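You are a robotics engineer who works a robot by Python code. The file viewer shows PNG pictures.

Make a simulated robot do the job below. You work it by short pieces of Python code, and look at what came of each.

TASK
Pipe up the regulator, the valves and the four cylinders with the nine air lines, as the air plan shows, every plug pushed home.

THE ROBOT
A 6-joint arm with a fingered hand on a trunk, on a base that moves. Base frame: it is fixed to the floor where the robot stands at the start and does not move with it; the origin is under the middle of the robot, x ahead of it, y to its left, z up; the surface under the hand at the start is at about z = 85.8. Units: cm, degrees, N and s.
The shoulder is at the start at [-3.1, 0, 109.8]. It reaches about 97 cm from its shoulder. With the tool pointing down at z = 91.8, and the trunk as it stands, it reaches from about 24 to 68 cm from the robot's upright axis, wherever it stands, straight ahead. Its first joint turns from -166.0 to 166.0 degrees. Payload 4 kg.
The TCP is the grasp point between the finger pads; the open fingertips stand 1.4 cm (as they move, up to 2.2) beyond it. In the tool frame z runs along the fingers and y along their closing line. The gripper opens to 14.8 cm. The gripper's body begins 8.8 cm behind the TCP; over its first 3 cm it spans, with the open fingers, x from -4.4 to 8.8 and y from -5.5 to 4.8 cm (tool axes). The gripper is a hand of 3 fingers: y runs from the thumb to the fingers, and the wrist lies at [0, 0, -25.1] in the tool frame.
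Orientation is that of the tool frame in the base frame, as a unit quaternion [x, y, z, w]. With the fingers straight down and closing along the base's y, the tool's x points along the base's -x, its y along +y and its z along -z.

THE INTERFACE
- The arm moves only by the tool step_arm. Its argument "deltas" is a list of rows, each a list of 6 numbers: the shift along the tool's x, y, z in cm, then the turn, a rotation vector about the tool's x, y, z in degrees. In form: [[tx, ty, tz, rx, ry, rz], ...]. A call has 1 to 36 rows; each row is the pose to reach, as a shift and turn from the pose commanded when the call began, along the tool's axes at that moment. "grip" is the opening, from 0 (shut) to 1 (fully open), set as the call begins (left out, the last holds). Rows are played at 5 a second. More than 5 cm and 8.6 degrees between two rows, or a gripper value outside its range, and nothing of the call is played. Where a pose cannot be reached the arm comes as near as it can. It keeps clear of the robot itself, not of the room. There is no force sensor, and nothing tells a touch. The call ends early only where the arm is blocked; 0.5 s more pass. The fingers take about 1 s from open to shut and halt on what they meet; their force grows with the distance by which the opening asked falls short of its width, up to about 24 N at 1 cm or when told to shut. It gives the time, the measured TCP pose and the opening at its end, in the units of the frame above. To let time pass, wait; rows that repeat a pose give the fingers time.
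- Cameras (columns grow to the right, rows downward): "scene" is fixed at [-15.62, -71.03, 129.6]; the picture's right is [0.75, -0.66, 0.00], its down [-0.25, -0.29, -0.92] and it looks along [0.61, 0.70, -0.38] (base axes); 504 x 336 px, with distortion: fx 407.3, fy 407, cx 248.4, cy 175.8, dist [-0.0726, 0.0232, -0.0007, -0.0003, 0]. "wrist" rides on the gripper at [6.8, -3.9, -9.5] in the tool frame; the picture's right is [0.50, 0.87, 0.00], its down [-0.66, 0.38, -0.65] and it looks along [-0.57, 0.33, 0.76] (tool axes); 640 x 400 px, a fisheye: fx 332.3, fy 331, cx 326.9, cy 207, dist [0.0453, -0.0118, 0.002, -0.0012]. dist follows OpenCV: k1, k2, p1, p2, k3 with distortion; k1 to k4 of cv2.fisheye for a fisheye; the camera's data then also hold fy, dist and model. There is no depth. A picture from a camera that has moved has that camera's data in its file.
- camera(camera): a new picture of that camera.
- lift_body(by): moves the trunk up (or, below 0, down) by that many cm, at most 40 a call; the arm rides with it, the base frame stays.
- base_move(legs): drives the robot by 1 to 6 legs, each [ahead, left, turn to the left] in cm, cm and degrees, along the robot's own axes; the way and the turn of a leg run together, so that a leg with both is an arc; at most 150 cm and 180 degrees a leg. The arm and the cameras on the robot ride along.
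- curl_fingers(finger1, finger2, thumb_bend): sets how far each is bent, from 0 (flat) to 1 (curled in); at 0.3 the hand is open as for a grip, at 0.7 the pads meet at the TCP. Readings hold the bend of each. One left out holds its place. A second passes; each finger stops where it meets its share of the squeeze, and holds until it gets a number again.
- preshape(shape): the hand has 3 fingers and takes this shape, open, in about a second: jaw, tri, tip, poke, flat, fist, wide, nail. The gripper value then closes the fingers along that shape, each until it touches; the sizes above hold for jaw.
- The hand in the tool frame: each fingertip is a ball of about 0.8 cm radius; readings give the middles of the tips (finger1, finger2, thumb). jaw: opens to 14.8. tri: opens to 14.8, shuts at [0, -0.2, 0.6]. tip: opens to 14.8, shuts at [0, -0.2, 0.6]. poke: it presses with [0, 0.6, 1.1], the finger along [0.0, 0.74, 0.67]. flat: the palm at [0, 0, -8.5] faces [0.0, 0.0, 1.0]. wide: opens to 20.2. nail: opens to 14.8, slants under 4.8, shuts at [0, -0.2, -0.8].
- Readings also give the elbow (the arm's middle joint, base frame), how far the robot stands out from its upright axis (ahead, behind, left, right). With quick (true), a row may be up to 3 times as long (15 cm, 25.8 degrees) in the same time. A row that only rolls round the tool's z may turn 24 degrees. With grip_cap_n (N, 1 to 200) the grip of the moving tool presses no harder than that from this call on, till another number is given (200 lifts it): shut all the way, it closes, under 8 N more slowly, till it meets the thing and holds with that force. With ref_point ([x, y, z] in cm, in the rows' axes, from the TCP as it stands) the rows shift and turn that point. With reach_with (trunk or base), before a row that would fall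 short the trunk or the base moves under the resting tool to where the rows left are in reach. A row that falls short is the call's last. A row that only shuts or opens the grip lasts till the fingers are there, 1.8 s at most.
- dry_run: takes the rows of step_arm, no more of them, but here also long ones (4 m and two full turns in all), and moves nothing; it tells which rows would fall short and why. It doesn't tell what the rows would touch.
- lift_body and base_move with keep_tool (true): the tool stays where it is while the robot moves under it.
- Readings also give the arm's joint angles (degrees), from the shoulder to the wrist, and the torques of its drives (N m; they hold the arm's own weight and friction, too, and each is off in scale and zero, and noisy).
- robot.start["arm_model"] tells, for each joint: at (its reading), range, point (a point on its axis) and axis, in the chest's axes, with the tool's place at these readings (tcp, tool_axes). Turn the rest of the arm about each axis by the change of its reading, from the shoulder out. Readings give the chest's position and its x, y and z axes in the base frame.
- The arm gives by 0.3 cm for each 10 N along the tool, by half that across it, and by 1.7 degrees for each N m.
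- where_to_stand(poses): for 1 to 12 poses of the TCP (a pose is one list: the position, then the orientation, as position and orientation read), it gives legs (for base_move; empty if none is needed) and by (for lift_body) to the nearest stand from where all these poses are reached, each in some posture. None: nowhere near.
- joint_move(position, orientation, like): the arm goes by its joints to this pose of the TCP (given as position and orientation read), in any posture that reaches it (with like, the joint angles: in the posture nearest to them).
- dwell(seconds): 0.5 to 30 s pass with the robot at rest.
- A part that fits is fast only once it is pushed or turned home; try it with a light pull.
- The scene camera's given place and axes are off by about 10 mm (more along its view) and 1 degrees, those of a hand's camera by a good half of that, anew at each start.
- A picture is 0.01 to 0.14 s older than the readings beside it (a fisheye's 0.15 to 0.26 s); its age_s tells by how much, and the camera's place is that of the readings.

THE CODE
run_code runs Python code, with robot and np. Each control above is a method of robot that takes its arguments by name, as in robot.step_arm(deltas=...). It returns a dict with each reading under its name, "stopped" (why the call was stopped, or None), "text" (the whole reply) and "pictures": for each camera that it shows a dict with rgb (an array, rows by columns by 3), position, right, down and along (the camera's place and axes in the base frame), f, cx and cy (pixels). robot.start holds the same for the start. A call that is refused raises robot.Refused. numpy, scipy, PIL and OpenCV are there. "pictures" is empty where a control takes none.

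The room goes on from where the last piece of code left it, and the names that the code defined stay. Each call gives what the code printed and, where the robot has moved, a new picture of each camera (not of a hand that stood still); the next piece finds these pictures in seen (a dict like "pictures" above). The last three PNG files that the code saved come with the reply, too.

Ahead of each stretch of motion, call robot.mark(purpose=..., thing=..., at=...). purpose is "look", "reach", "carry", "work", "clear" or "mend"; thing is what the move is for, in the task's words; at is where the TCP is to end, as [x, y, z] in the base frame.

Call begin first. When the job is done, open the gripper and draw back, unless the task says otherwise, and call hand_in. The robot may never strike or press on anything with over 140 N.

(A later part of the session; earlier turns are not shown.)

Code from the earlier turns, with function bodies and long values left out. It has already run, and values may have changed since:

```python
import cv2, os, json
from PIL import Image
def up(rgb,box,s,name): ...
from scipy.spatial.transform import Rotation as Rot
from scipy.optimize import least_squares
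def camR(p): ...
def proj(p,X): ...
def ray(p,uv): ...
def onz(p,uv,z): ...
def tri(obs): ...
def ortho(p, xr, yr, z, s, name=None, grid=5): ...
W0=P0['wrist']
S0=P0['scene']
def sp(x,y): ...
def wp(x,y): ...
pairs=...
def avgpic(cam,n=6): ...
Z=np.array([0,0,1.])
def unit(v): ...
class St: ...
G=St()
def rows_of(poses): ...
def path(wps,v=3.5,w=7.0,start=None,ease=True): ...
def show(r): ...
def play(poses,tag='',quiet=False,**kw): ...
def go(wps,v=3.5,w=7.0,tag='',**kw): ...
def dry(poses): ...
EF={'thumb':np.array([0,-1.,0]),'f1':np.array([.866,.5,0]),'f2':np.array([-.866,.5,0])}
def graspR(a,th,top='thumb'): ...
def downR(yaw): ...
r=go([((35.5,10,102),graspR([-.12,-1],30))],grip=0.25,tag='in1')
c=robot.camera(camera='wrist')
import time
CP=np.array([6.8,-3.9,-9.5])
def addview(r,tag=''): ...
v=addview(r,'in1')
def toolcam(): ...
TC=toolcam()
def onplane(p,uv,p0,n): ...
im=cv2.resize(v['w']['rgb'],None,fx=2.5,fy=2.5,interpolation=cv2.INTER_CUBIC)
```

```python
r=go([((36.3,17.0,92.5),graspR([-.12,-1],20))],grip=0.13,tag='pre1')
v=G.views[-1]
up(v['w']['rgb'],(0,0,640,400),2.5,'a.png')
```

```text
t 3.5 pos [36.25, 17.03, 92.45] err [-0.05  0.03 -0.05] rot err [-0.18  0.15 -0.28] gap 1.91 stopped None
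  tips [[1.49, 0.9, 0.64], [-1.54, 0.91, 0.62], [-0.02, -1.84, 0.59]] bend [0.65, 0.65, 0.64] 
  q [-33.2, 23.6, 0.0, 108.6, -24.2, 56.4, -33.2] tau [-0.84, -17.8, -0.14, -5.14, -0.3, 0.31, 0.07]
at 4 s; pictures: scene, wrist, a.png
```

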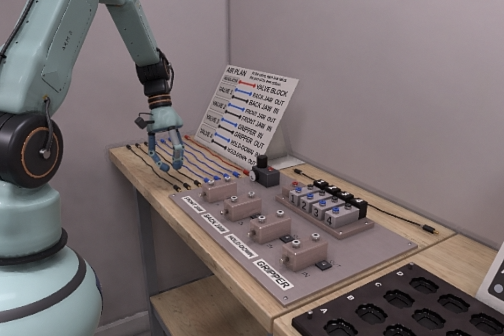

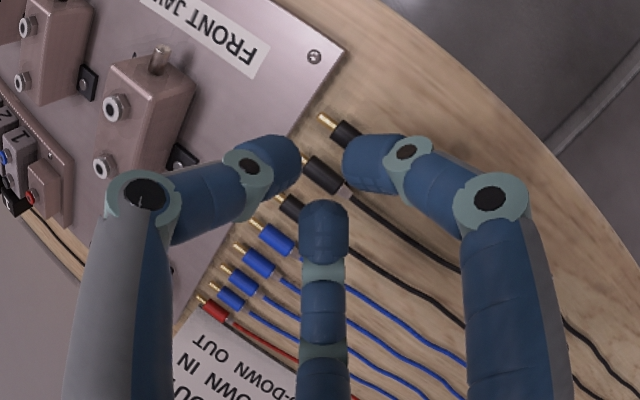

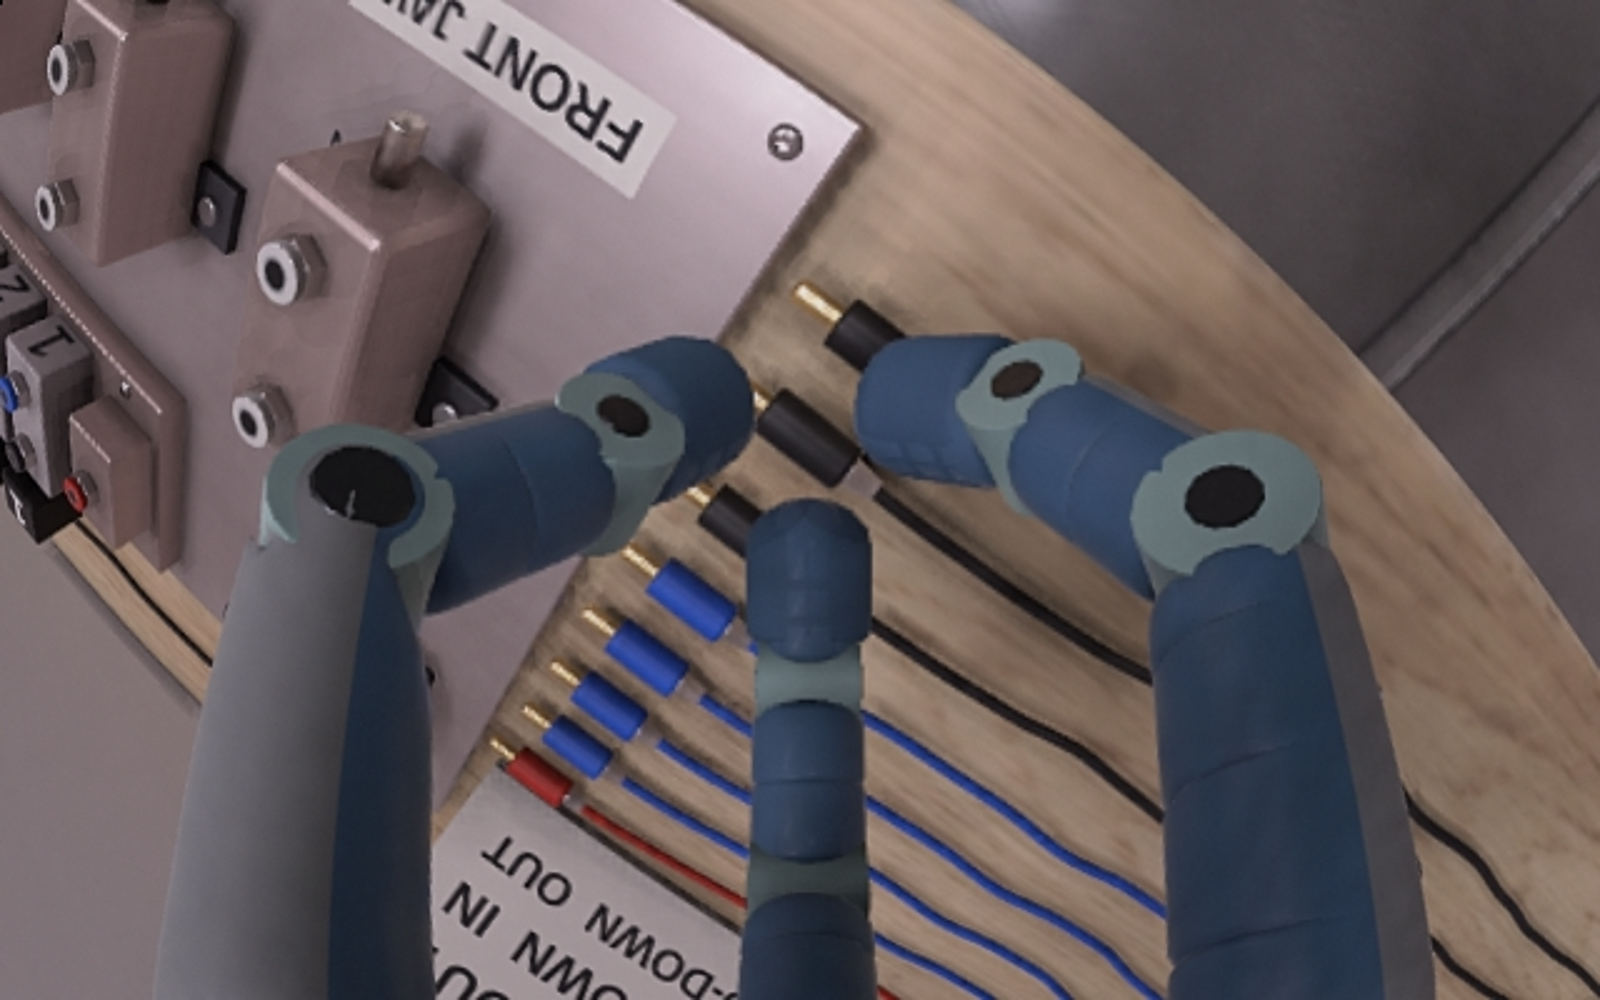

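```python
from scipy.ndimage import map_coordinates, gaussian_filter
# nominal mount
Rm_nom=camR(TC)   # rows: right,down,along in tool axes
CAL=dict(m=np.zeros(6),s=np.zeros(6))
def toolpose_from_pic(w):
    Rc=camR(w); Rt=Rc.T@Rm_nom   # tool axes as columns
    return w['position']-Rt@CP, Rot.from_matrix(Rt)
def wcam(p,R,m=None,rgb=None):
    m=CAL['m'] if m is None else m
    c=dict(W0); Rt=R.as_matrix()
    M=(Rt@Rot.from_rotvec(np.radians(m[3:])).as_matrix()@Rm_nom.T).T
    c['position']=p+Rt@(CP+m[:3]); c['right'],c['down'],c['along']=M; c['rgb']=rgb; return c
def vpose(v):
    p,R=toolpose_from_pic(v['w']); d=v.get('d',np.zeros(6))
    return p+d[:3],Rot.from_rotvec(np.radians(d[3:]))*R
def vcam(v,m=None): return wcam(*vpose(v),m,v['w']['rgb'])
def scam(rgb=None,s=None):
    s=CAL['s'] if s is None else s
    c=dict(S0); M=(Rot.from_rotvec(np.radians(s[3:])).as_matrix()@camR(S0).T).T
    c['position']=S0['position']+s[:3]; c['right'],c['down'],c['along']=M; c['rgb']=rgb; return c
for v in G.views:
    p,R=toolpose_from_pic(v['w']); print(v['tag'],p,p-v['p'],p-v['cp'],np.degrees((R*v['R'].inv()).as_rotvec()),np.degrees((R*v['cR'].inv()).as_rotvec()))
def sample(c,X,img=None):
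    uv=proj(c,X); img=c['rgb'].astype(float) if img is None else img
    if img.ndim==2: return map_coordinates(img,[uv[...,1],uv[...,0]],order=1,mode='nearest')
    return np.stack([map_coordinates(img[...,k],[uv[...,1],uv[...,0]],order=1,mode='nearest') for k in range(3)],-1)
ANG=np.linspace(0,2*np.pi,36,endpoint=False); CIRC=np.c_[np.cos(ANG),np.sin(ANG),0*ANG]
def findhole(c,X0,rad=0.4,rh=0.29):
    img=c['rgb'].astype(float).max(-1); best=np.array(X0,float)
    for rr,st in ((rad,0.04),(0.05,0.005)):
        g=np.arange(-rr,rr+1e-9,st); C=np.stack(np.meshgrid(g,g,[0],indexing='ij'),-1).reshape(-1,3)+best
        a=sample(c,C[:,None]+CIRC*(rh+0.11),img); b=sample(c,C[:,None]+CIRC*(rh-0.11),img)
        sc=np.sqrt(np.clip(a-b,0,None)+1).mean(1); best=C[np.argmax(sc)]
    return best,proj(c,best),sc.max()
def patch(c,X,half=1.2,s=60):
    g=np.arange(half,-half,-1/s); Gd=np.stack([np.repeat(g[:,None],len(g),1),np.repeat(g[None],len(g),0),np.zeros((len(g),len(g)))],-1)+X
    uv=proj(c,Gd).astype(np.float32); return cv2.remap(c['rgb'],uv[...,0],uv[...,1],cv2.INTER_CUBIC)
clicks={0:{'FJin':(927,322),'FJout':(853,394),'BJin':(707,156),'BJout':(638,244),'HDout':(401,90),'reg':(684,558),'vb':(507,451),'v1b':(444,377),'v1k':(416,428),'v2b':(366,329),'v2k':(342,383)},
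1:{'FJin':(774,343),'FJout':(701,448),'BJin':(533,131),'BJout':(485,241),'HDout':(335,92),'reg':(563,654),'v2b':(315,329),'v3b':(273,278),'v4b':(237,233),'v4k':(228,287),'v3k':(263,333),'v2k':(303,384)},
2:{'FJin':(276,273),'FJout':(249,421),'BJin':(57,70),'BJout':(45,208),'vb':(73,494)}}
OBS=[]; tiles=[]
for i,cl in clicks.items():
    c=vcam(G.views[i])
    for k,q in cl.items():
        X0=onz(c,wp(*q),90.7); X,uv,sc=findhole(c,X0,0.2); OBS.append((i,k,uv,0.3 if k[-1]!='k' else 0.6)); 
        t=patch(c,X); cv2.circle(t,(72,72),int(.29*60),(0,255,0),1); cv2.putText(t,'%d %s'%(i,k),(2,12),0,.45,(255,255,0)); tiles.append(t[:144,:144]); print(i,k,X,round(sc,1))
while len(tiles)%10: tiles.append(tiles[0]*0)
Image.fromarray(np.vstack([np.hstack(tiles[i:i+10]) for i in range(0,len(tiles),10)])).save('a.png')
```

```text
start [ 34.43  -3.92 111.84] [ 0.12  0.01 -0.26] [ 0.12  0.01 -0.26] [-0.05  0.29 -0.09] [-0.05  0.29 -0.09]
in1 [ 35.57   9.95 101.88] [-0.03  0.09 -0.04] [ 0.07 -0.05 -0.12] [ 0.03  0.23 -0.19] [-0.15  0.43 -0.16]
pre1 [36.34 16.99 92.43] [ 0.09 -0.04 -0.02] [ 0.04 -0.01 -0.07] [-0.06  0.21  0.11] [-0.24  0.36 -0.17]
0 FJin [39.15  4.07 90.7 ] 9.1
0 FJout [43.72  3.28 90.7 ] 9.2
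0 BJin [37.26 -7.04 90.7 ] 10.2
0 BJout [41.81 -7.82 90.7 ] 10.4
0 HDout [ 39.94 -18.93  90.7 ] 10.9
0 reg [56.57  0.91 90.7 ] 7.9
0 vb [54.45 -9.44 90.7 ] 8.6
0 v1b [ 51.86 -13.43  90.7 ] 9.3
0 v1k [ 55.44 -14.04  90.7 ] 4.8
0 v2b [ 51.15 -17.61  90.7 ] 9.5
0 v2k [ 54.73 -18.22  90.7 ] 4.9
1 FJin [39.14  4.11 90.7 ] 10.4
1 FJout [43.79  3.3  90.7 ] 10.6
1 BJin [37.19 -7.22 90.7 ] 10.2
1 BJout [41.86 -8.04 90.7 ] 10.4
1 HDout [ 39.91 -19.37  90.7 ] 10.1
1 reg [56.84  0.97 90.7 ] 8.3
1 v2b [ 51.35 -18.1   90.7 ] 7.3
1 v3b [ 50.64 -22.37  90.7 ] 6.8
1 v4b [ 49.9  -26.56  90.7 ] 6.1
1 v4k [ 53.02 -27.15  90.7 ] 3.7
1 v3k [ 53.71 -22.44  90.7 ] 3.8
1 v2k [ 54.42 -18.62  90.7 ] 3.2
2 FJin [39.43  3.75 90.7 ] 9.8
2 FJout [44.16  2.91 90.7 ] 9.9
2 BJin [37.44 -7.68 90.7 ] 9.1
2 BJout [42.16 -8.54 90.7 ] 9.1
2 vb [54.66 -9.14 90.7 ] 5.9
at 4 s; pictures: a.png
```

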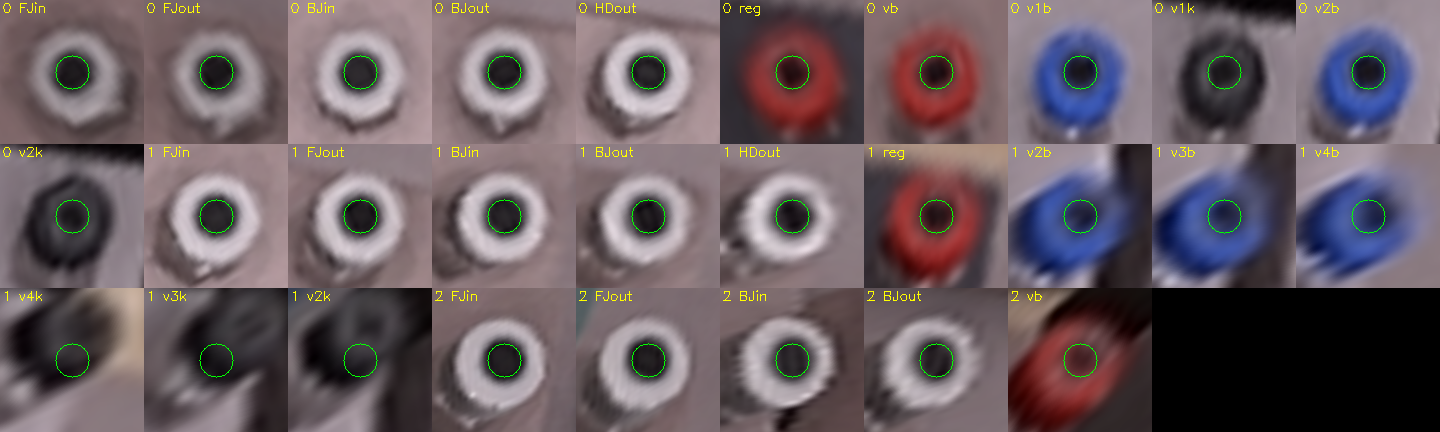

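```python
Ms=[camR(v['w'])@v['R'].as_matrix() for v in G.views]
u_,s_,vt_=np.linalg.svd(np.mean(Ms,0)); Rm_nom=u_@vt_; print(np.round(Rm_nom,4))
def vpose0(v):
    p,R=toolpose_from_pic(v['w'])
    ps=[p,v['p']]; Rs=[R,v['R']]
    if np.linalg.norm(v['cp']-p)<0.3 and v['tag']!='start': ps.append(v['cp'])
    return np.mean(ps,0),Rot.concatenate(Rs).mean()
def vpose(v):
    if 'p0' not in v: v['p0'],v['R0']=vpose0(v)
    d=v.get('d',np.zeros(6)); return v['p0']+d[:3],Rot.from_rotvec(np.radians(d[3:]))*v['R0']
OBS=[o for o in OBS if not(o[0]==1 and o[1][-1]=='k')]
# board model params
BN=['yaw','cx','cy','cz','cdu','cdv','vx','vy','vz','vdu','vdv']
def ports_of(b,ex):
    yaw=np.radians(b[0]); U=np.array([np.cos(yaw),np.sin(yaw),0]); V=np.array([-np.sin(yaw),np.cos(yaw),0]); P={}
    for i,k in enumerate(['FJ','BJ','HD','GR']):
        P[k+'in']=b[1:4]-V*b[5]*i; P[k+'out']=P[k+'in']+U*b[4]
    for i in range(4):
        P['v%db'%(i+1)]=b[6:9]-V*b[10]*i; P['v%dk'%(i+1)]=P['v%db'%(i+1)]+U*b[9]
    P.update(ex); return P
B=np.array([-9.7,39.1,4.1,90.8,4.6,11.3,51.8,-13.4,90.8,3.6,4.2])
EX={'reg':np.array([56.5,.9,90.8]),'vb':np.array([54.6,-9.4,90.2])}
def addpt(k,l,sg=0.7):
    for i,q in l: OBS.append((i,k,np.array(q,float),sg))
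    EX[k]=tri([(vcam(G.views[i]),q) for i,q in l])[0]
addpt('corner',[(0,wp(1157,264)),(1,wp(1199,302)),(2,wp(859,125))])
addpt('screw',[(0,wp(1127,267)),(2,wp(785,141))])
addpt('b1tip',[(0,wp(982,440)),(1,wp(964,582)),(2,wp(628,549))],1.0)
addpt('b2tip',[(0,wp(944,477)),(1,wp(911,629)),(2,wp(587,613))],1.0)
addpt('k1tip',[(0,wp(1113,326)),(2,wp(799,289))],1.0)
SOBS=[(k,np.array(sp(*pairs[k][0]))) for k in ['FJin','FJout','BJin','BJout','HDout','reg','vb','v1b','v2b','screw']]+[('HDin',np.array(sp(647,671))),('GRin',np.array(sp(785,769))),('GRout',np.array(sp(862,741))),('v3b',np.array(sp(890,607))),('v4b',np.array(sp(943,636)))]
EXTRA=[]
def BA(verbose=True):
    global B,PORT
    vi=sorted(set(o[0] for o in OBS)); ek=list(EX)
    for i in vi: vpose(G.views[i])
    x0=np.r_[CAL['m'],CAL['s'],B,np.concatenate([EX[k] for k in ek]),np.concatenate([G.views[i].get('d',np.zeros(6)) for i in vi])]
    byv={i:[o for o in OBS if o[0]==i] for i in vi}
    def unpack(x):
        n=23; ex={k:x[n+3*j:n+3*j+3] for j,k in enumerate(ek)}; n+=3*len(ek)
        return x[:6],x[6:12],x[12:23],ex,x[n:].reshape(-1,6)
    def f(x):
        m,s,b,ex,D=unpack(x); P=ports_of(b,ex); res=[]
        for i,d in zip(vi,D):
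            v=G.views[i]; c=wcam(v['p0']+d[:3],Rot.from_rotvec(np.radians(d[3:]))*v['R0'],m)
            res.append(((proj(c,[P[o[1]] for o in byv[i]])-np.array([o[2] for o in byv[i]]))/np.array([o[3] for o in byv[i]])[:,None]).ravel())
        res.append(((proj(scam(None,s),[P[k] for k,q in SOBS])-np.array([q for k,q in SOBS]))/0.5).ravel())
        res+= [m/np.r_[.4,.4,.4,.5,.5,.5],s/np.r_[1.5,1.5,1.5,1,1,1],(D/np.r_[.06,.06,.06,.12,.12,.12]).ravel()]
        for g in EXTRA: res.append(np.atleast_1d(g(m,P)))
        return np.concatenate(res)
    so=least_squares(f,x0,loss='soft_l1',f_scale=2.0)
    m,s,B,ex,D=unpack(so.x); CAL['m']=m; CAL['s']=s; EX.update(ex); PORT=ports_of(B,EX)
    for i,d in zip(vi,D): G.views[i]['d']=d
    sd=np.sqrt(np.diag(np.linalg.pinv(so.jac.T@so.jac)))
    if verbose:
        print('cost',so.cost,len(so.fun),'\nmount',m,'sd',sd[:6],'\nscene',s,'\nboard',B,'sd',sd[12:23]); print({k:np.round(EX[k],2).tolist() for k in ek})
        for i in vi:
            c=vcam(G.views[i]); print(i,G.views[i]['d'],'max px',max((round(float(np.linalg.norm(proj(c,PORT[o[1]])-o[2])),2),o[1]) for o in byv[i]))
BA()
tl=[]
for v in G.views[1:]:
    im=cv2.resize(v['w']['rgb'][90:290,190:450],None,fx=3,fy=3,interpolation=cv2.INTER_CUBIC)
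    c=wcam(np.zeros(3),Rot.identity())
    for t in v['tips']:
        uv=proj(c,t); rad=332*0.8/np.linalg.norm(t-c['position']); cv2.circle(im,tuple(np.int32((uv+.5-[190,90])*3)),int(rad*3),(255,255,0),1)
    tl.append(im)
Image.fromarray(np.hstack(tl)).save('a.png')
```

```text
[[ 0.5   0.87 -0.  ]
 [-0.66  0.38 -0.65]
 [-0.57  0.33  0.76]]
cost 9.02384231227811 136 
mount [-0.08  0.5   0.1  -0.08 -0.01 -0.07] sd [0.38 0.24 0.24 0.13 0.24 0.25] 
scene [ 0.02  0.39 -0.43  0.42 -0.59 -0.48] 
board [ -9.69  39.13   4.64  90.8    4.63  11.26  51.74 -12.81  90.9    3.61   4.2 ] sd [0.27 0.39 0.22 0.19 0.03 0.05 0.41 0.19 0.21 0.08 0.03]
{'reg': [56.63, 1.54, 90.7], 'vb': [54.88, -8.87, 90.27], 'corner': [32.34, 14.31, 85.56], 'screw': [33.3, 13.1, 85.8], 'b1tip': [45.3, 13.23, 85.54], 'b2tip': [48.29, 12.73, 85.74], 'k1tip': [36.14, 14.66, 85.62]}
0 [-0.02  0.02  0.02  0.05 -0.   -0.07] max px (0.62, 'screw')
1 [ 0.07 -0.    0.    0.02 -0.06 -0.  ] max px (0.72, 'b1tip')
2 [-0.05 -0.01 -0.02 -0.06  0.1   0.08] max px (0.37, 'b1tip')
at 4 s; pictures: a.png
```

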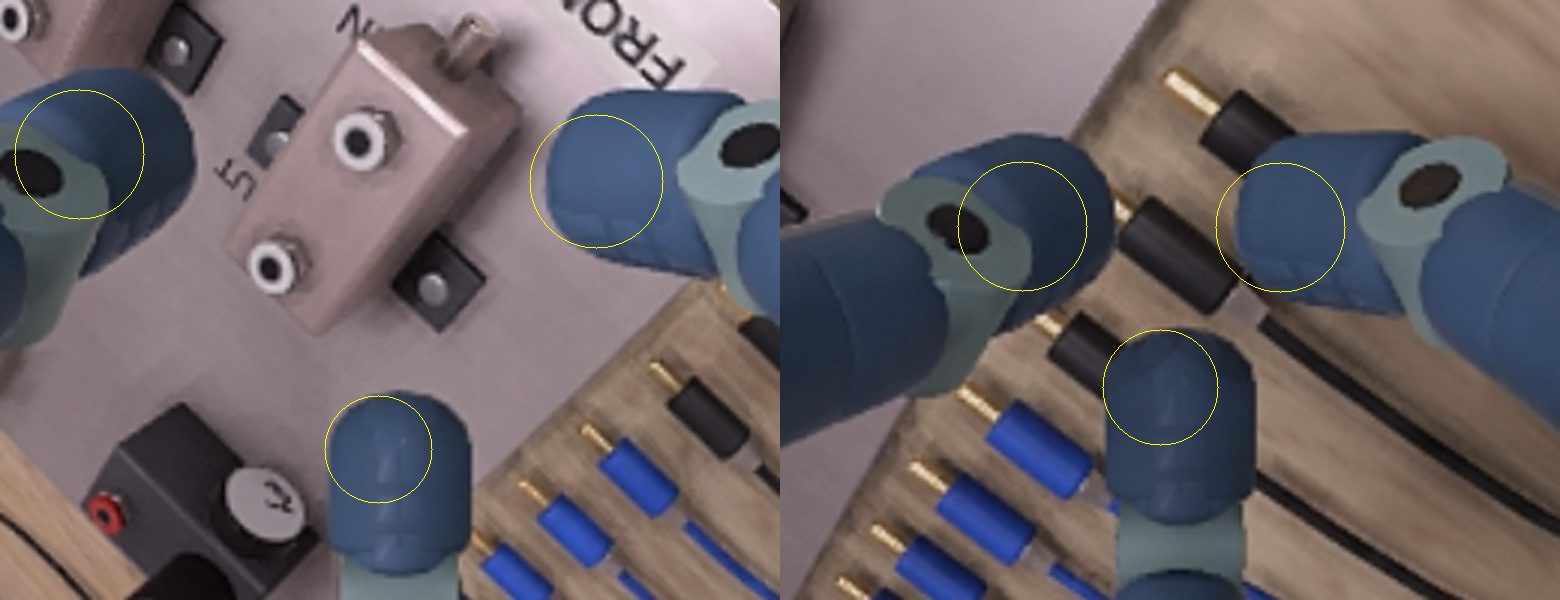

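```python
def fingerness(rgb):
    f=rgb.astype(float)+3; return (f[...,2]-f[...,0])/(f[...,2]+f[...,0])
def slant(r): return np.radians(np.interp(r,[0.8,1.6,3.03,8.2],[63,57,46,-3]))
FE=[unit(EF['f1']),unit(EF['f2']),unit(EF['thumb'])]
SIL=[]; tl=[]
c0=wcam(np.zeros(3),Rot.identity(),np.zeros(6))
for vi_,v in enumerate(G.views):
    F=fingerness(v['w']['rgb']); gray=v['w']['rgb'].astype(float)
    im=cv2.resize(v['w']['rgb'],None,fx=2.5,fy=2.5,interpolation=cv2.INTER_CUBIC)
    for j,t in enumerate(v['tips']):
        r_=t@FE[j]; T=FE[j]*r_+Z*0.6; a=slant(r_); d=-np.sin(a)*FE[j]+np.cos(a)*Z
        uv=proj(c0,T); dd=unit(proj(c0,T+d*.1)-uv); a0=np.arctan2(dd[1],dd[0]); rad=332*0.9/np.linalg.norm(T-CP)
        for da in np.radians(np.arange(-90,91,15)):
            e=np.array([np.cos(a0+da),np.sin(a0+da)]); s=np.arange(0.6*rad,1.7*rad,0.1); pts=uv+s[:,None]*e
            col=np.stack([map_coordinates(gray[...,k],[pts[:,1],pts[:,0]],order=1) for k in range(3)],-1)
            g=np.linalg.norm(col[10:]-col[:-10],axis=1); k=np.argmax(g)
            fi=fingerness(col[max(k-15,0)]); fo=fingerness(col[min(k+25,len(col)-1)])
            if fi>0.18 and fo<0.08 and g[k]>25:
                q=pts[k+5]; SIL.append((T,d,FE[j],q)); cv2.circle(im,tuple(np.int32((q+.5)*2.5)),2,(255,255,0),-1)
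    tl.append(im[100:800:])
print(len(SIL))
SI=[np.array([s[i] for s in SIL]) for i in range(4)]
def silres(m,sh):
    c=wcam(np.zeros(3),Rot.identity(),m); V_=ray(c,SI[3]); T,d,e=SI[0],SI[1],SI[2]
    l=np.cross(Z,e); n=np.cross(l,d); C=T+d*sh[0]+n*sh[1]
    t0=np.einsum('ij,ij->i',C-c['position'],V_); ts=t0[:,None]+np.linspace(-1.2,1.2,49)
    X=c['position']+ts[...,None]*V_[:,None]-C[:,None]
    A=np.clip(np.einsum('ijk,ik->ij',X,d),0,None)/sh[2]; N=np.abs(np.einsum('ijk,ik->ij',X,n))/sh[3]; L=np.abs(np.einsum('ijk,ik->ij',X,l))/sh[4]
    pw=sh[5]; return ((A**pw+N**pw+L**pw)**(1/pw)).min(1)-1
def ff(x): return np.r_[silres(x[:6],x[6:])/0.03,x[:6]/np.r_[.4,.4,.4,.3,.3,.3],(x[6:8])/0.15,(x[11]-2.3)/.5]
so=least_squares(ff,np.r_[np.zeros(6),0,0,.9,.9,1.0,2.3],loss='soft_l1')
print(so.x,np.sqrt(np.diag(np.linalg.inv(so.jac.T@so.jac))),np.std(so.fun[:len(SIL)]*.03))
SH=so.x[6:]
Image.fromarray(np.vstack(tl)[::1]).resize((1000,1312)).save('a.png')
```

```text
41
[-0.25  0.18 -0.03  0.18  0.85 -0.21  0.02  0.3   1.03  1.08  1.06  1.97] [0.18 0.12 0.21 0.36 0.67 0.24 0.09 0.13 0.08 0.05 0.03 0.14] 0.038798379858386106
at 4 s; pictures: a.png
```

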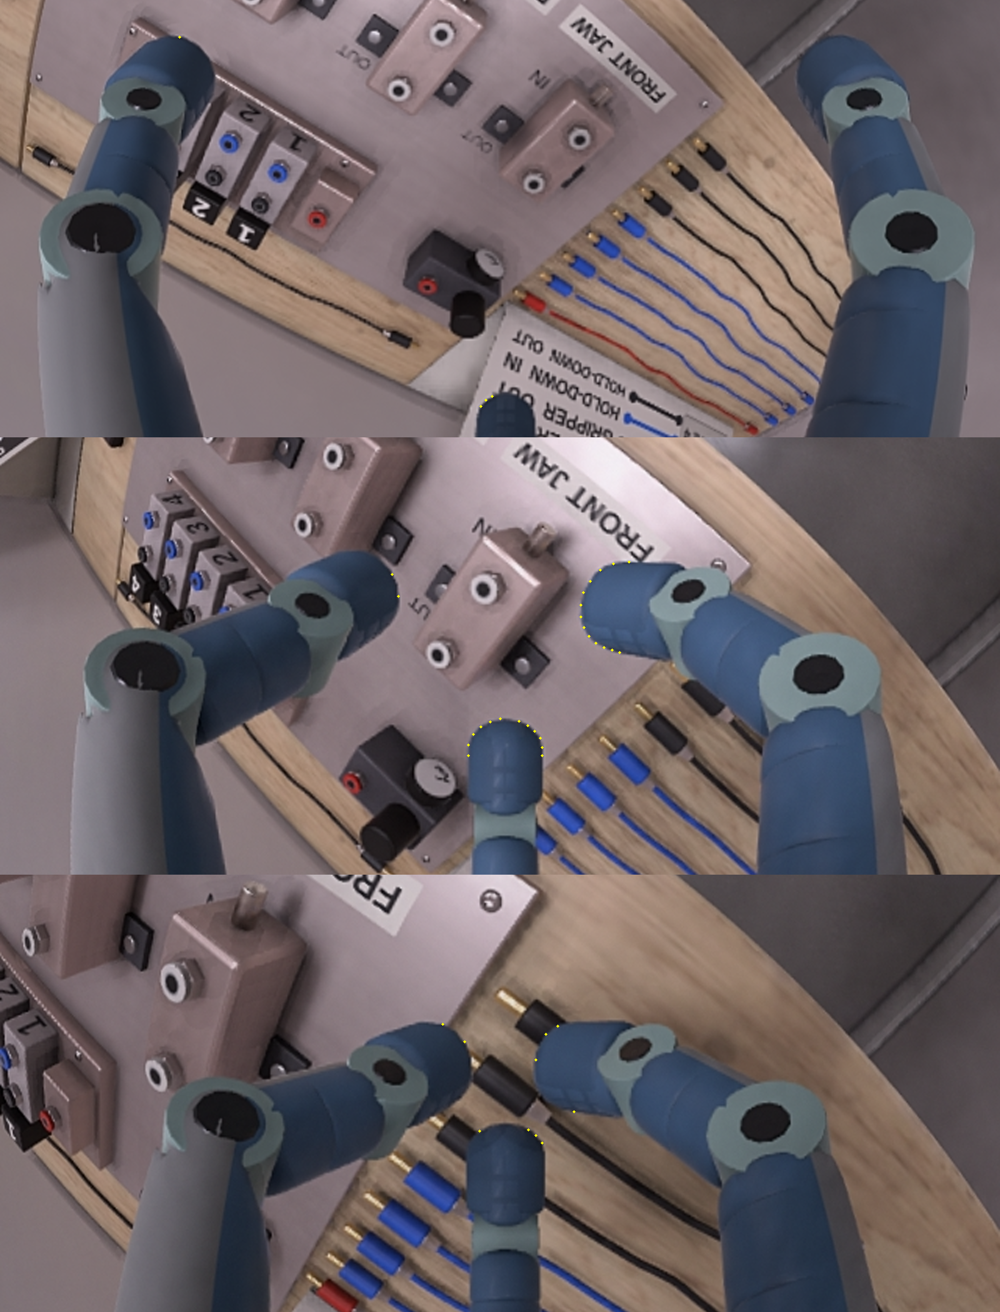

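```python
def getsil(v,draw=True):
    out=[]; gray=v['w']['rgb'].astype(float)
    im=cv2.resize(v['w']['rgb'],None,fx=2.5,fy=2.5,interpolation=cv2.INTER_CUBIC)
    for j,t in enumerate(v['tips']):
        r_=t@FE[j]; T=FE[j]*r_+Z*0.6; a=slant(r_); d=-np.sin(a)*FE[j]+np.cos(a)*Z
        uv=proj(c0,T); dd=unit(proj(c0,T+d*.1)-uv); a0=np.arctan2(dd[1],dd[0]); rad=332*0.9/np.linalg.norm(T-CP)
        for da in np.radians(np.arange(-90,91,15)):
            e=np.array([np.cos(a0+da),np.sin(a0+da)]); s=np.arange(0.5*rad,2.0*rad,0.1); pts=uv+s[:,None]*e
            col=np.stack([map_coordinates(gray[...,k],[pts[:,1],pts[:,0]],order=1) for k in range(3)],-1)
            fn=fingerness(col); k0=np.argmax(fn<0.13)
            if k0<20 or k0>len(s)-30: continue
            g=np.linalg.norm(col[10:]-col[:-10],axis=1); lo=max(k0-30,0); k=lo+np.argmax(g[lo:k0+15])
            if g[k]>15:
                q=pts[k+5]; out.append((T,d,FE[j],q)); cv2.circle(im,tuple(np.int32((q+.5)*2.5)),2,(255,255,0),-1)
    return out,im
SIL=[];tl=[]
for v in G.views:
    o,im=getsil(v); SIL+=o; tl.append(im[100:850])
SI=[np.array([s[i] for s in SIL]) for i in range(4)]; print(len(SIL))
so=least_squares(ff,np.r_[np.zeros(6),0,0,.9,.9,1.0,2.3],loss='soft_l1')
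print(so.x,np.sqrt(np.diag(np.linalg.inv(so.jac.T@so.jac))),np.std(so.fun[:len(SIL)]*.03))
SH=so.x[6:]
cov=np.linalg.inv(so.jac.T@so.jac)[:6,:6]*3; Lw=np.linalg.cholesky(np.linalg.inv(cov)).T; mfing=so.x[:6].copy()
EXTRA[:]=[lambda m,P: Lw@(m-mfing)]
BA()
Image.fromarray(np.vstack(tl)).resize((1000,1406)).save('a.png')
```

```text
100
[-0.3   0.24  0.27 -0.03  0.38 -0.15 -1.65  0.23  2.69  1.21  1.27  2.39] [0.13 0.08 0.07 0.25 0.35 0.14 0.53 0.1  0.52 0.09 0.08 0.2 ] 0.04616299636576358
cost 10.363633282329985 142 
mount [-0.19  0.21  0.29 -0.11  0.02 -0.13] sd [0.12 0.08 0.09 0.12 0.2  0.15] 
scene [ 0.31  0.35 -0.58  0.42 -0.56 -0.46] 
board [ -9.67  39.17   4.33  90.76   4.61  11.21  51.74 -13.04  90.85   3.6    4.18] sd [0.18 0.11 0.06 0.11 0.02 0.04 0.15 0.1  0.13 0.08 0.03]
{'reg': [56.61, 1.25, 90.65], 'vb': [54.86, -9.11, 90.23], 'corner': [32.39, 13.97, 85.54], 'screw': [33.35, 12.76, 85.78], 'b1tip': [45.31, 12.9, 85.52], 'b2tip': [48.29, 12.41, 85.72], 'k1tip': [36.18, 14.31, 85.59]}
0 [-0.02  0.02  0.05  0.05 -0.02 -0.08] max px (0.62, 'screw')
1 [ 0.08  0.   -0.05  0.05 -0.05  0.01] max px (0.81, 'b1tip')
2 [-0.05 -0.02 -0.   -0.08  0.09  0.07] max px (0.42, 'b1tip')
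at 4 s; pictures: a.png
```

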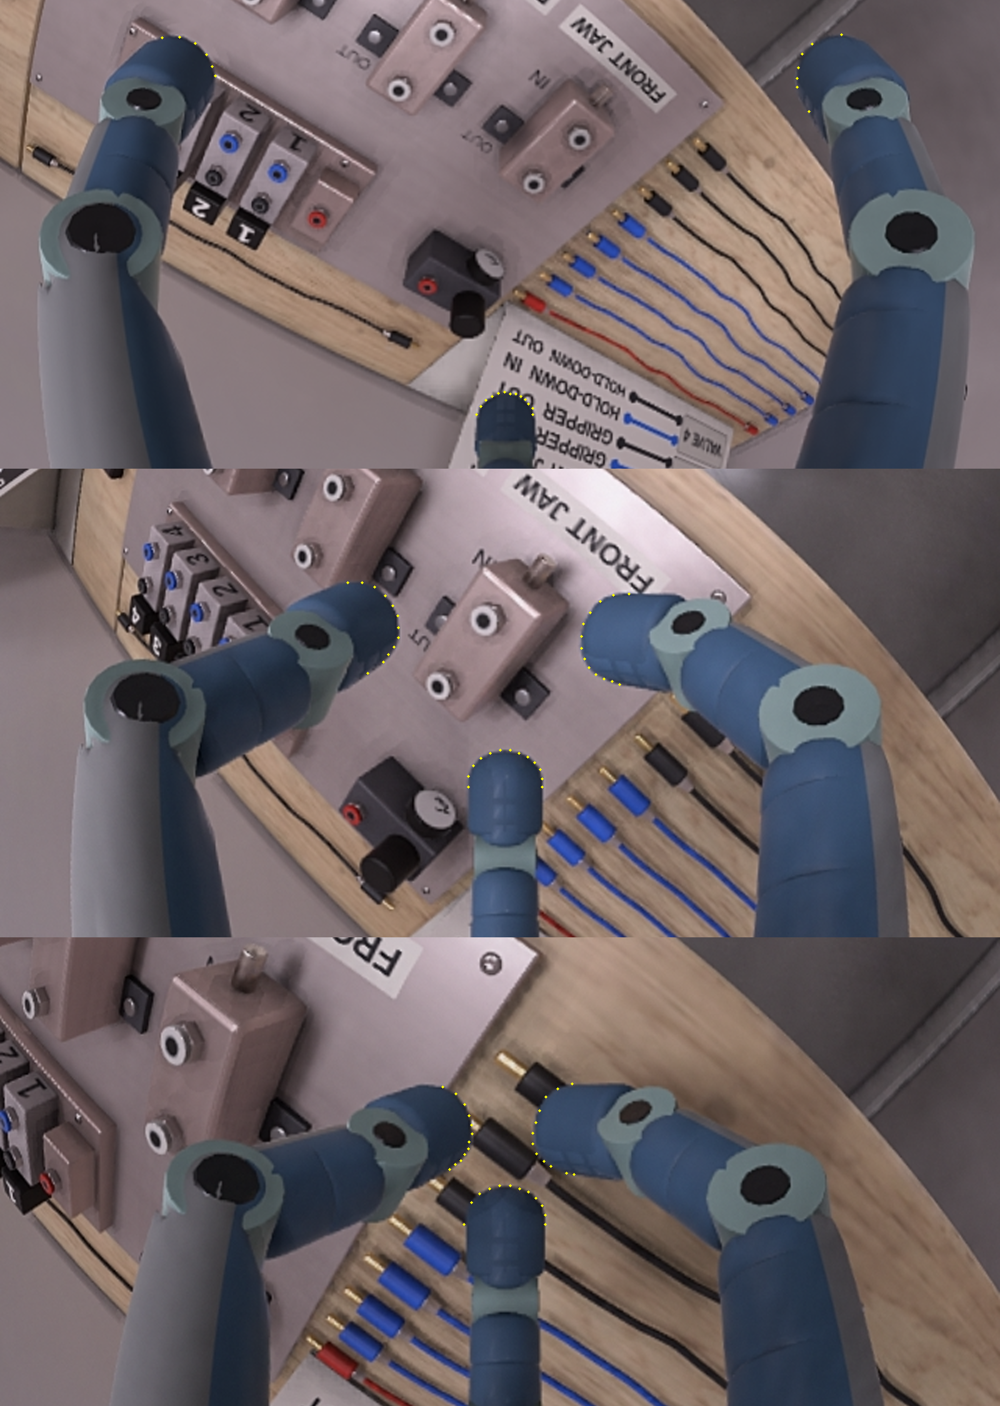

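```python
DIM=dict(rb=0.6,Lb=2.2,rt=0.27,Lt=1.3)
def ispart(col,kind):
    r,g,b=col[...,0],col[...,1],col[...,2]; s=r+g+b+1
    if kind=='k': return (s<215)&(b-r<14)&(r-b<14)
    if kind=='b': return ((b-r)/(b+r+6)>0.45)&(b>1.75*g)
    if kind=='r': return (r>1.9*g)&(r>1.9*b)
    if kind=='brass': return (r-b>0.2*r)&(r>g*.98)&(g>b)&(r<1.7*g)
def contour(c,F,a,dim):
    # F: centre of body's front face; a: toward the tip. returns 3D pts, inward 3D pts, labels
    a=unit(a); w=c['position']-F; w=w-a*(w@a); D=np.linalg.norm(w); w/=D; n=np.cross(a,w)
    P=[];I=[];L=[]
    for part,r,s0,s1 in (('body',dim['rb'],-dim['Lb'],0),('tip',dim['rt'],0,dim['Lt'])):
        sa=r/D; ca=np.sqrt(1-sa*sa)
        for sg in (-1,1):
            o=r*(sg*n*ca+w*sa)
            for s in (np.linspace(s0+.12,s1-.12,14) if part=='body' else np.linspace(.1,s1-.25,9)):
                P.append(F+a*s+o); I.append(a); L.append((part,'side',F+a*s))
        for e,s in ((-1,s0),(1,s1)):
            if part=='tip' and e<0: continue
            C=F+a*s; facing=e*((c['position']-C)@a)>0
            for t in np.radians(np.linspace(-70,70,11 if part=='body' else 3)*(1 if part=='body' else .5)):
                o=(-w if facing else w)*np.cos(t)+n*np.sin(t)
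                if part=='body' and abs(np.sin(t))*r<0.42 and (facing or False): 
                    # hidden by tip / ferrule: use the near rim instead
                    o=w*np.cos(t)+n*np.sin(t); P.append(C+r*o); I.append(np.cross(a,o)); L.append((part,'inner',C-a*e*.6+r*o*.9)); continue
                P.append(C+r*o); I.append(np.cross(a,o)); L.append((part,'end',C-a*e*.6))
    return np.array(P),np.array(I),L
def edges(c,F,a,dim,kind,rng):
    P,T,L=contour(c,F,a,dim); uv=proj(c,P); t=proj(c,P+T*.01)-uv; t/=np.linalg.norm(t,axis=1)[:,None]; nn=np.c_[t[:,1],-t[:,0]]
    ins=proj(c,np.array([l[2] for l in L])); nn*=np.sign(np.einsum('ij,ij->i',uv-ins,nn))[:,None]
    s=np.arange(-rng-3,rng+3.01,.1); pts=uv[:,None]+s[None,:,None]*nn[:,None]; img=c['rgb'].astype(float)
    col=np.stack([map_coordinates(img[...,k],[pts[...,1],pts[...,0]],order=1,mode='nearest') for k in range(3)],-1)
    out=[]
    for i,l in enumerate(L):
        if l[1]=='inner': continue
        if not(2<uv[i,0]<637 and 2<uv[i,1]<397): continue
        g=np.linalg.norm(col[i,12:]-col[i,:-12],axis=1); sc=s[6:-6]; idx=np.arange(len(sc))+6
        ci=col[i,np.clip(idx-17,0,len(s)-1)]; co=col[i,np.clip(idx+20,0,len(s)-1)]
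        kk=kind if l[0]=='body' else 'brass'
        ok=ispart(ci,kk)&(np.abs(sc)<=rng)
        if l[0]=='body': ok&=~ispart(co,kk)
        gg=g*ok*np.exp(-.5*(sc/(rng*.9))**2); k=np.argmax(gg)
        if gg[k]<9 or k<3 or k>len(g)-4 or g[k]<0.97*g[max(k-4,0):k+5].max(): continue
        fo=fingerness(co[k]); fin=0.17<fo<0.55 and l[0]=='body'
        lo,hi=max(k-9,0),min(k+10,len(g)); ww=np.clip(g[lo:hi]-.6*g[k],0,None); sk=(ww*sc[lo:hi]).sum()/ww.sum()
        out.append((i,uv[i]+sk*nn[i],nn[i],(0.35 if l[0]=='body' else 0.6)*(2.5 if fin else 1)))
    return out
def fitplug(cams,F,a,kind,freedim=False,prior=None,rngs=(4,3,2,1.5),dim=None):
    dim=dict(DIM if dim is None else dim); F=np.array(F,float); a=unit(a)
    for rng in rngs:
        E=[edges(c,F,a,dim,kind,rng*min(1.5,max(.5,14/np.linalg.norm(F-c['position'])))) for c in cams]
        b1=unit(np.cross(a,[0.3,.2,1] if abs(a[2])<.8 else [1,0,0])); b2=np.cross(a,b1)
        def un(x):
            d=dict(dim)
            if freedim:
                for j,k in enumerate(['rb','Lb','rt','Lt']): d[k]=dim[k]+x[5+j]
            return F+x[:3],unit(a+b1*x[3]+b2*x[4]),d
        def f(x):
            F_,a_,d=un(x); res=[x[:3]/1.0,x[3:5]/.5,x[5:]/.3]
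            for c,e in zip(cams,E):
                if not e: continue
                uv=proj(c,contour(c,F_,a_,d)[0][[q[0] for q in e]])
                res.append(np.einsum('ij,ij->i',uv-np.array([q[1] for q in e]),np.array([q[2] for q in e]))/np.array([q[3] for q in e]))
            if prior: res.append(np.atleast_1d(prior(F_,a_)))
            return np.concatenate(res)
        so=least_squares(f,np.zeros(9 if freedim else 5),loss='soft_l1'); F,a,dim=un(so.x)
    sd=np.sqrt(np.diag(np.linalg.inv(so.jac.T@so.jac)))
    return dict(F=F,a=a,dim=dim,sd=sd,E=E,rms=float(np.sqrt(np.mean(so.fun**2))),n=[len(e) for e in E])
def drawfit(c,F,a,E=None,dim=None,half=55,s=6,extra=()):
    dim=dim or DIM; uv0=np.round(proj(c,F-a*.4)).astype(int); x0,y0=uv0-half
    im=np.array(Image.fromarray(c['rgb']).crop((x0,y0,x0+2*half,y0+2*half)).resize((2*half*s,2*half*s),Image.BICUBIC))
    im=(255*(im/255.)**.75).astype(np.uint8)
    tr=lambda q:tuple(int(round(t)) for t in (np.asarray(q)-[x0,y0]+.5)*s-.5)
    for q in proj(c,contour(c,F,a,dim)[0]): cv2.circle(im,tr(q),1,(0,255,0),-1)
    for q in (E or []): cv2.circle(im,tr(q[1]),3,(255,255,0),1)
    for X in extra: cv2.drawMarker(im,tr(proj(c,X)),(255,0,255),cv2.MARKER_CROSS,12,1)
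    return im
cams=[vcam(v) for v in G.views]; a0=unit([-.15,-1,0]); tl=[]
for nm,F,kind in (('k1',(36.4,15.6,85.65),'k'),('k2',(39.4,15.15,85.65),'k'),('b1',(45.5,14.2,85.65),'b'),('b2',(48.5,13.7,85.65),'b')):
    ft=fitplug(cams,F,a0,kind,True,prior=lambda F,a:a[2]/.01); print(nm,ft['F'],ft['a'],{k:round(x,3) for k,x in ft['dim'].items()},ft['sd'],ft['n'],ft['rms'])
    tl.append(np.vstack([drawfit(cams[i],ft['F'],ft['a'],ft['E'][i],ft['dim'],40,5) for i in (1,2)]))
Image.fromarray(np.hstack(tl)).save('a.png')
```

```text
k1 [36.36 15.43 85.63] [-0.15 -0.99 -0.  ] {'rb': np.float64(0.63), 'Lb': np.float64(2.184), 'rt': np.float64(0.261), 'Lt': np.float64(1.11)} [0.01 0.01 0.04 0.01 0.01 0.   0.04 0.01 0.02] [46, 0, 33] 0.30093962847235234
k2 [39.34 15.38 85.55] [-0.13 -0.99  0.01] {'rb': np.float64(0.586), 'Lb': np.float64(1.765), 'rt': np.float64(0.205), 'Lt': np.float64(1.519)} [0.02 0.02 0.04 0.02 0.01 0.01 0.02 0.02 0.09] [19, 15, 22] 0.6809524024574783
b1 [45.41 14.02 85.65] [-0.17 -0.99  0.  ] {'rb': np.float64(0.631), 'Lb': np.float64(2.316), 'rt': np.float64(0.136), 'Lt': np.float64(1.185)} [0.02 0.02 0.02 0.01 0.01 0.   0.02 0.01 0.04] [34, 47, 34] 0.3557573513569514
b2 [48.46 13.51 85.67] [-0.17 -0.99  0.  ] {'rb': np.float64(0.636), 'Lb': np.float64(2.302), 'rt': np.float64(0.121), 'Lt': np.float64(1.191)} [0.02 0.03 0.02 0.01 0.01 0.   0.04 0.01 0.04] [33, 49, 39] 0.2614638229461062
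at 4 s; pictures: a.png
```

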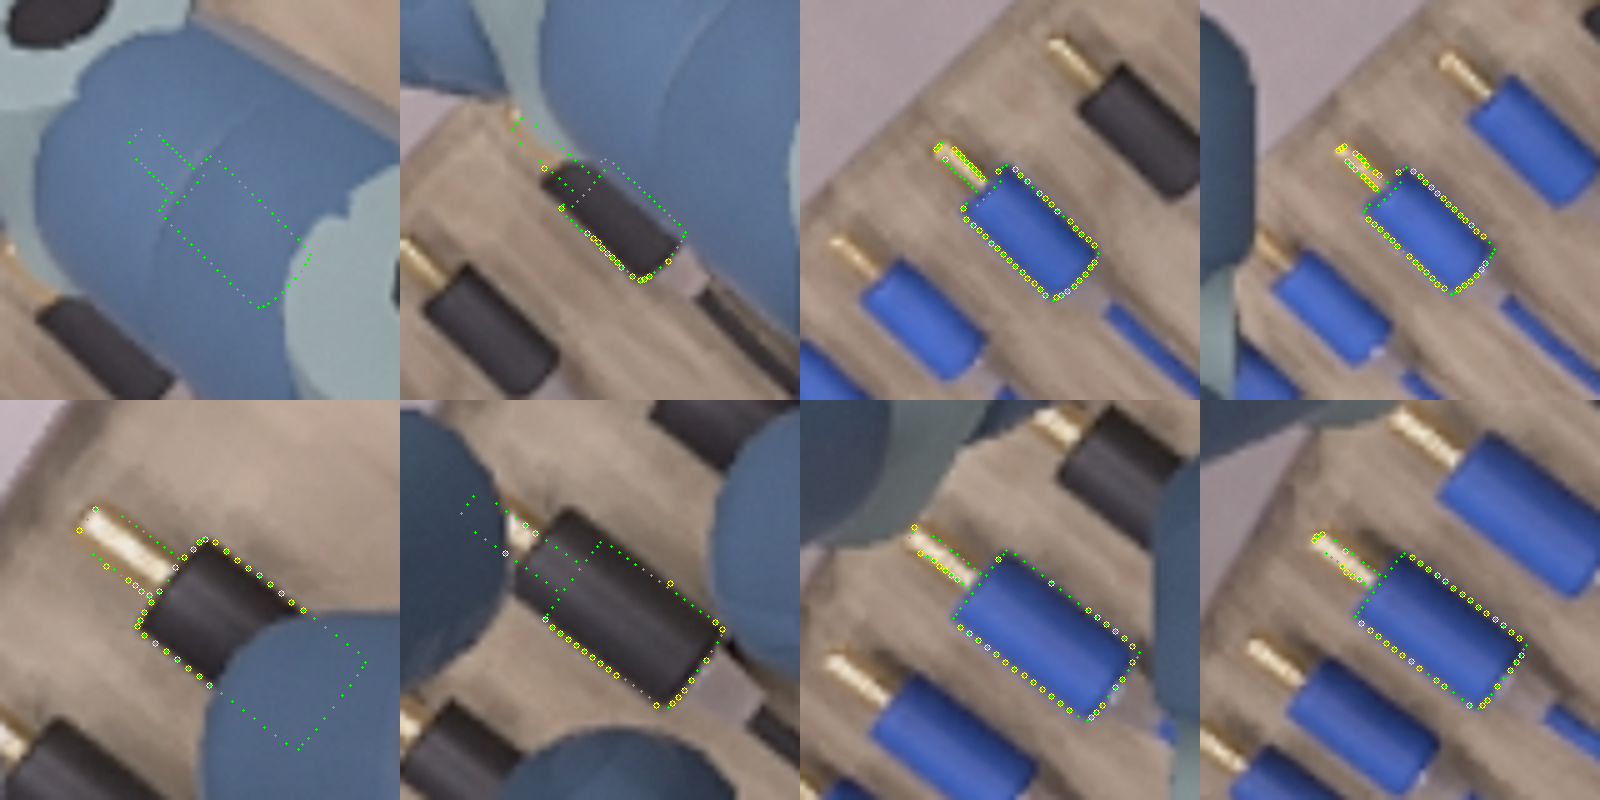

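```python
DIM=dict(rb=0.63,Lb=2.27,rt=0.26,Lt=1.15)
ZT=85.02
PIN={k:-unit(e)*0.8+Z*0.6 for k,e in EF.items()}
def pinchpose(P,a,th,top='thumb'):
    R=graspR(a,th,top); return np.asarray(P,float)-R.apply(PIN[top]),R
F1=np.array([36.36,15.43,85.64]); a1=unit([-.155,-.99,0]); lat=np.cross(Z,a1)  # lat = away from the robot
print(lat)
P1=F1-a1*1.6
def atz(P,z): return np.array([P[0],P[1],z])
r=go([pinchpose(atz(P1-lat*.1,88.6),a1,22),pinchpose(atz(P1-lat*.15,87.1),a1,22)],v=2.0,grip=0.16,tag='d1')
def zoomw(v,name='a.png',box=(200,80,460,290),s=5):
    im=np.array(Image.fromarray(v['w']['rgb']).crop(box).resize(((box[2]-box[0])*s,(box[3]-box[1])*s),Image.BICUBIC)); im=(255*(im/255.)**.8).astype(np.uint8)
    if name: Image.fromarray(im).save(name)
    return im
zoomw(G.views[-1])
```

```text
[ 0.99 -0.15  0.  ]
t 4.7 pos [36.29, 16.56, 87.9] err [-0.09  0.04 -0.06] rot err [ 0.27  0.12 -0.01] gap 2.39 stopped None
  tips [[1.74, 1.02, 0.61], [-1.66, 1.03, 0.63], [0.01, -2.02, 0.68]] bend [0.64, 0.64, 0.63] 
  q [-32.5, 29.4, 0.0, 108.5, -26.3, 52.9, -29.0] tau [-1.25, -19.31, -0.27, -4.27, -0.28, 0.18, 0.05]
at 5 s; pictures: scene, wrist, a.png
```

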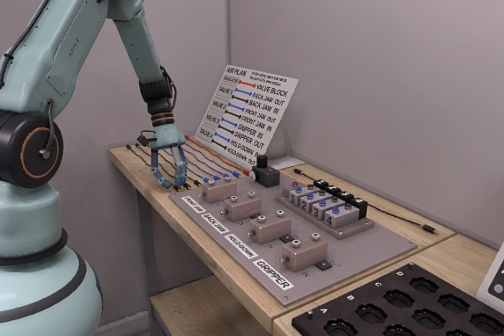

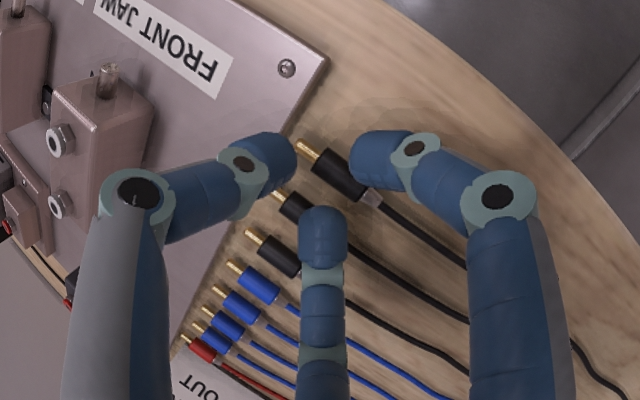

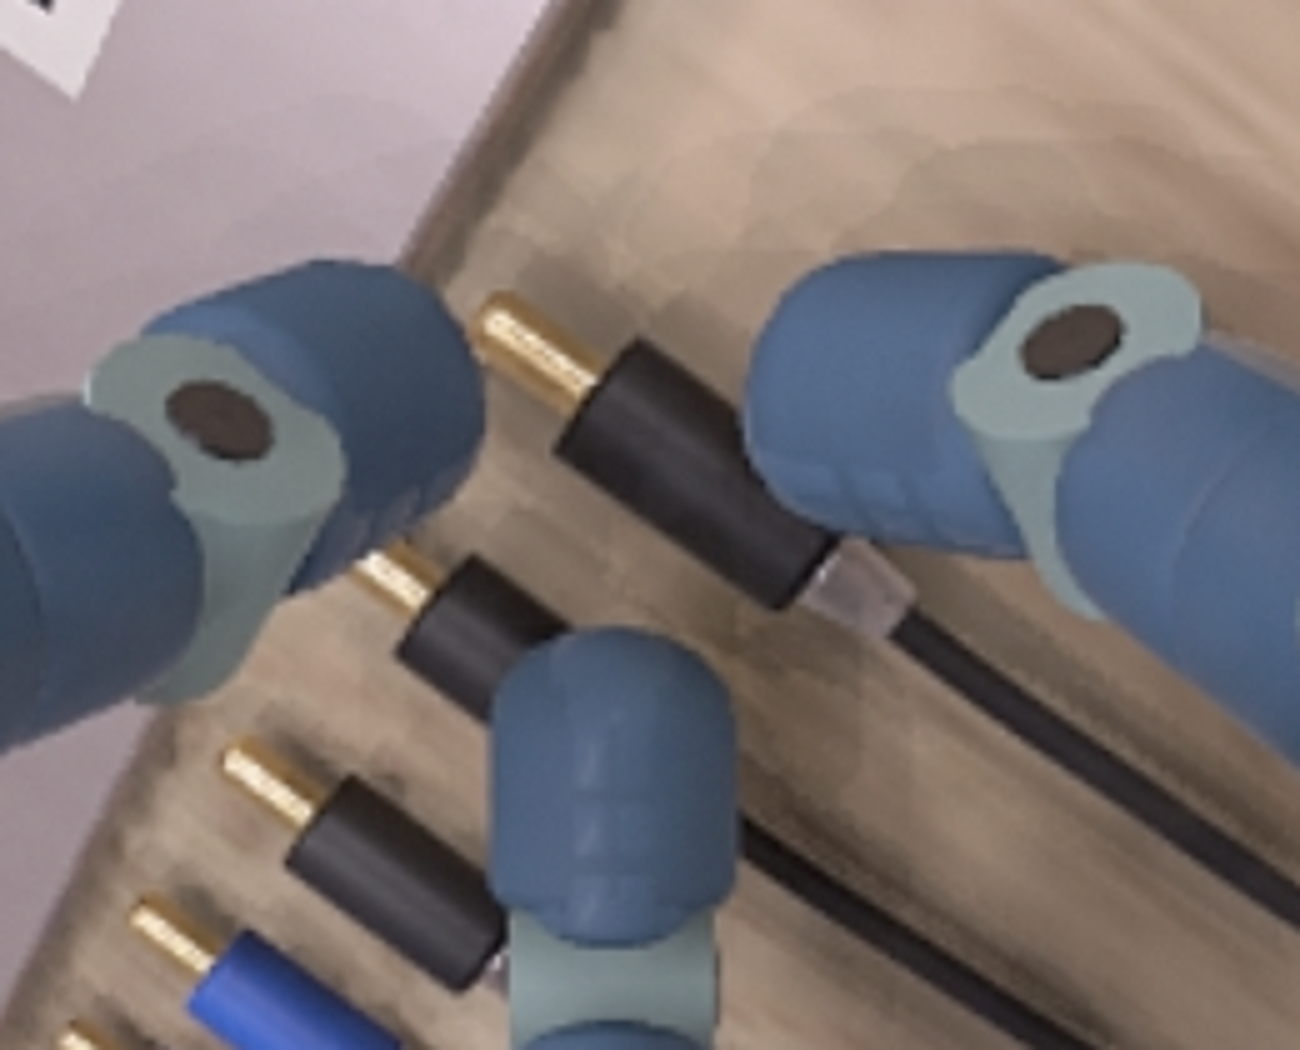

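```python
def autoobs(i,names,rad=0.3,minsc=6.5,sg=0.35,draw=True):
    c=vcam(G.views[i]); tiles=[]
    for k in names:
        X0=PORT[k]; uv0=proj(c,X0)
        if not(8<uv0[0]<632 and 8<uv0[1]<392) or (X0-c['position'])@c['along']<0: continue
        el=np.degrees(np.arcsin(unit(c['position']-X0)[2]))
        X,uv,sc=findhole(c,X0,rad); ok=sc>(minsc if k[-1]!='k' else 4.3) and el>18
        if ok: OBS.append((i,k,uv,sg if k[-1]!='k' else .7))
        t=patch(c,X); cv2.circle(t,(72,72),int(.29*60),(0,255,0) if ok else (255,0,0),1); cv2.putText(t,'%s %.1f %d'%(k,sc,el),(2,12),0,.45,(255,255,0)); tiles.append(t[:144,:144])
    while len(tiles)%9: tiles.append(tiles[0]*0)
    return np.vstack([np.hstack(tiles[j:j+9]) for j in range(0,len(tiles),9)]) if tiles else None
t=autoobs(3,['FJin','FJout'],.5)
addpt_=lambda k,i,q,sg=.7: OBS.append((i,k,np.array(q,float),sg))
c=vcam(G.views[3]); print(proj(c,PORT['screw']),proj(c,PORT['corner']))
addpt_('screw',3,(286.5,67.5),1.0); addpt_('corner',3,(327,56),1.0)
BA()
cams=[vcam(v) for v in G.views]
ft=fitplug(cams,F1,a1,'k',True,prior=lambda F,a:a[2]/.01); print(ft['F'],ft['a'],ft['dim'],ft['sd'],ft['n'],ft['rms'])
p,R=vpose(G.views[3]); print('plug pinch pt in tool',R.inv().apply(ft['F']-ft['a']*1.6-p))
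Image.fromarray(drawfit(cams[3],ft['F'],ft['a'],ft['E'][3],ft['dim'],60,7)).save('a.png'); Image.fromarray(t).save('b.png')
```

```text
[285.17  69.59] [323.35  59.18]
cost 13.207399824491056 156 
mount [-0.18  0.19  0.26 -0.1   0.05 -0.17] sd [0.11 0.08 0.09 0.11 0.18 0.15] 
scene [ 0.25  0.14 -0.52  0.44 -0.51 -0.43] 
board [ -9.64  39.14   4.32  90.71   4.62  11.24  51.75 -13.08  90.79   3.6    4.19] sd [0.18 0.11 0.05 0.1  0.02 0.03 0.15 0.1  0.12 0.08 0.03]
{'reg': [56.63, 1.25, 90.58], 'vb': [54.88, -9.14, 90.16], 'corner': [32.32, 13.98, 85.45], 'screw': [33.3, 12.75, 85.76], 'b1tip': [45.29, 12.91, 85.45], 'b2tip': [48.28, 12.42, 85.65], 'k1tip': [36.14, 14.32, 85.53]}
0 [-0.03  0.    0.05  0.04  0.   -0.09] max px (0.71, 'screw')
1 [ 0.06  0.01 -0.06  0.06 -0.03  0.03] max px (0.84, 'b1tip')
2 [-0.08 -0.   -0.04 -0.05  0.11  0.09] max px (0.67, 'corner')
3 [ 0.05 -0.01  0.05 -0.04 -0.04 -0.01] max px (1.02, 'corner')
[36.31 15.35 85.58] [-0.15 -0.99  0.01] {'rb': np.float64(0.6271649453320941), 'Lb': np.float64(2.34371198222991), 'rt': np.float64(0.18647107940898247), 'Lt': np.float64(1.0801232232766615)} [0.02 0.01 0.03 0.01 0.01 0.   0.01 0.01 0.02] [39, 0, 18, 43] 0.6296766046338169
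plug pinch pt in tool [-0.05  1.3   2.07]
at 5 s; pictures: a.png, b.png
```

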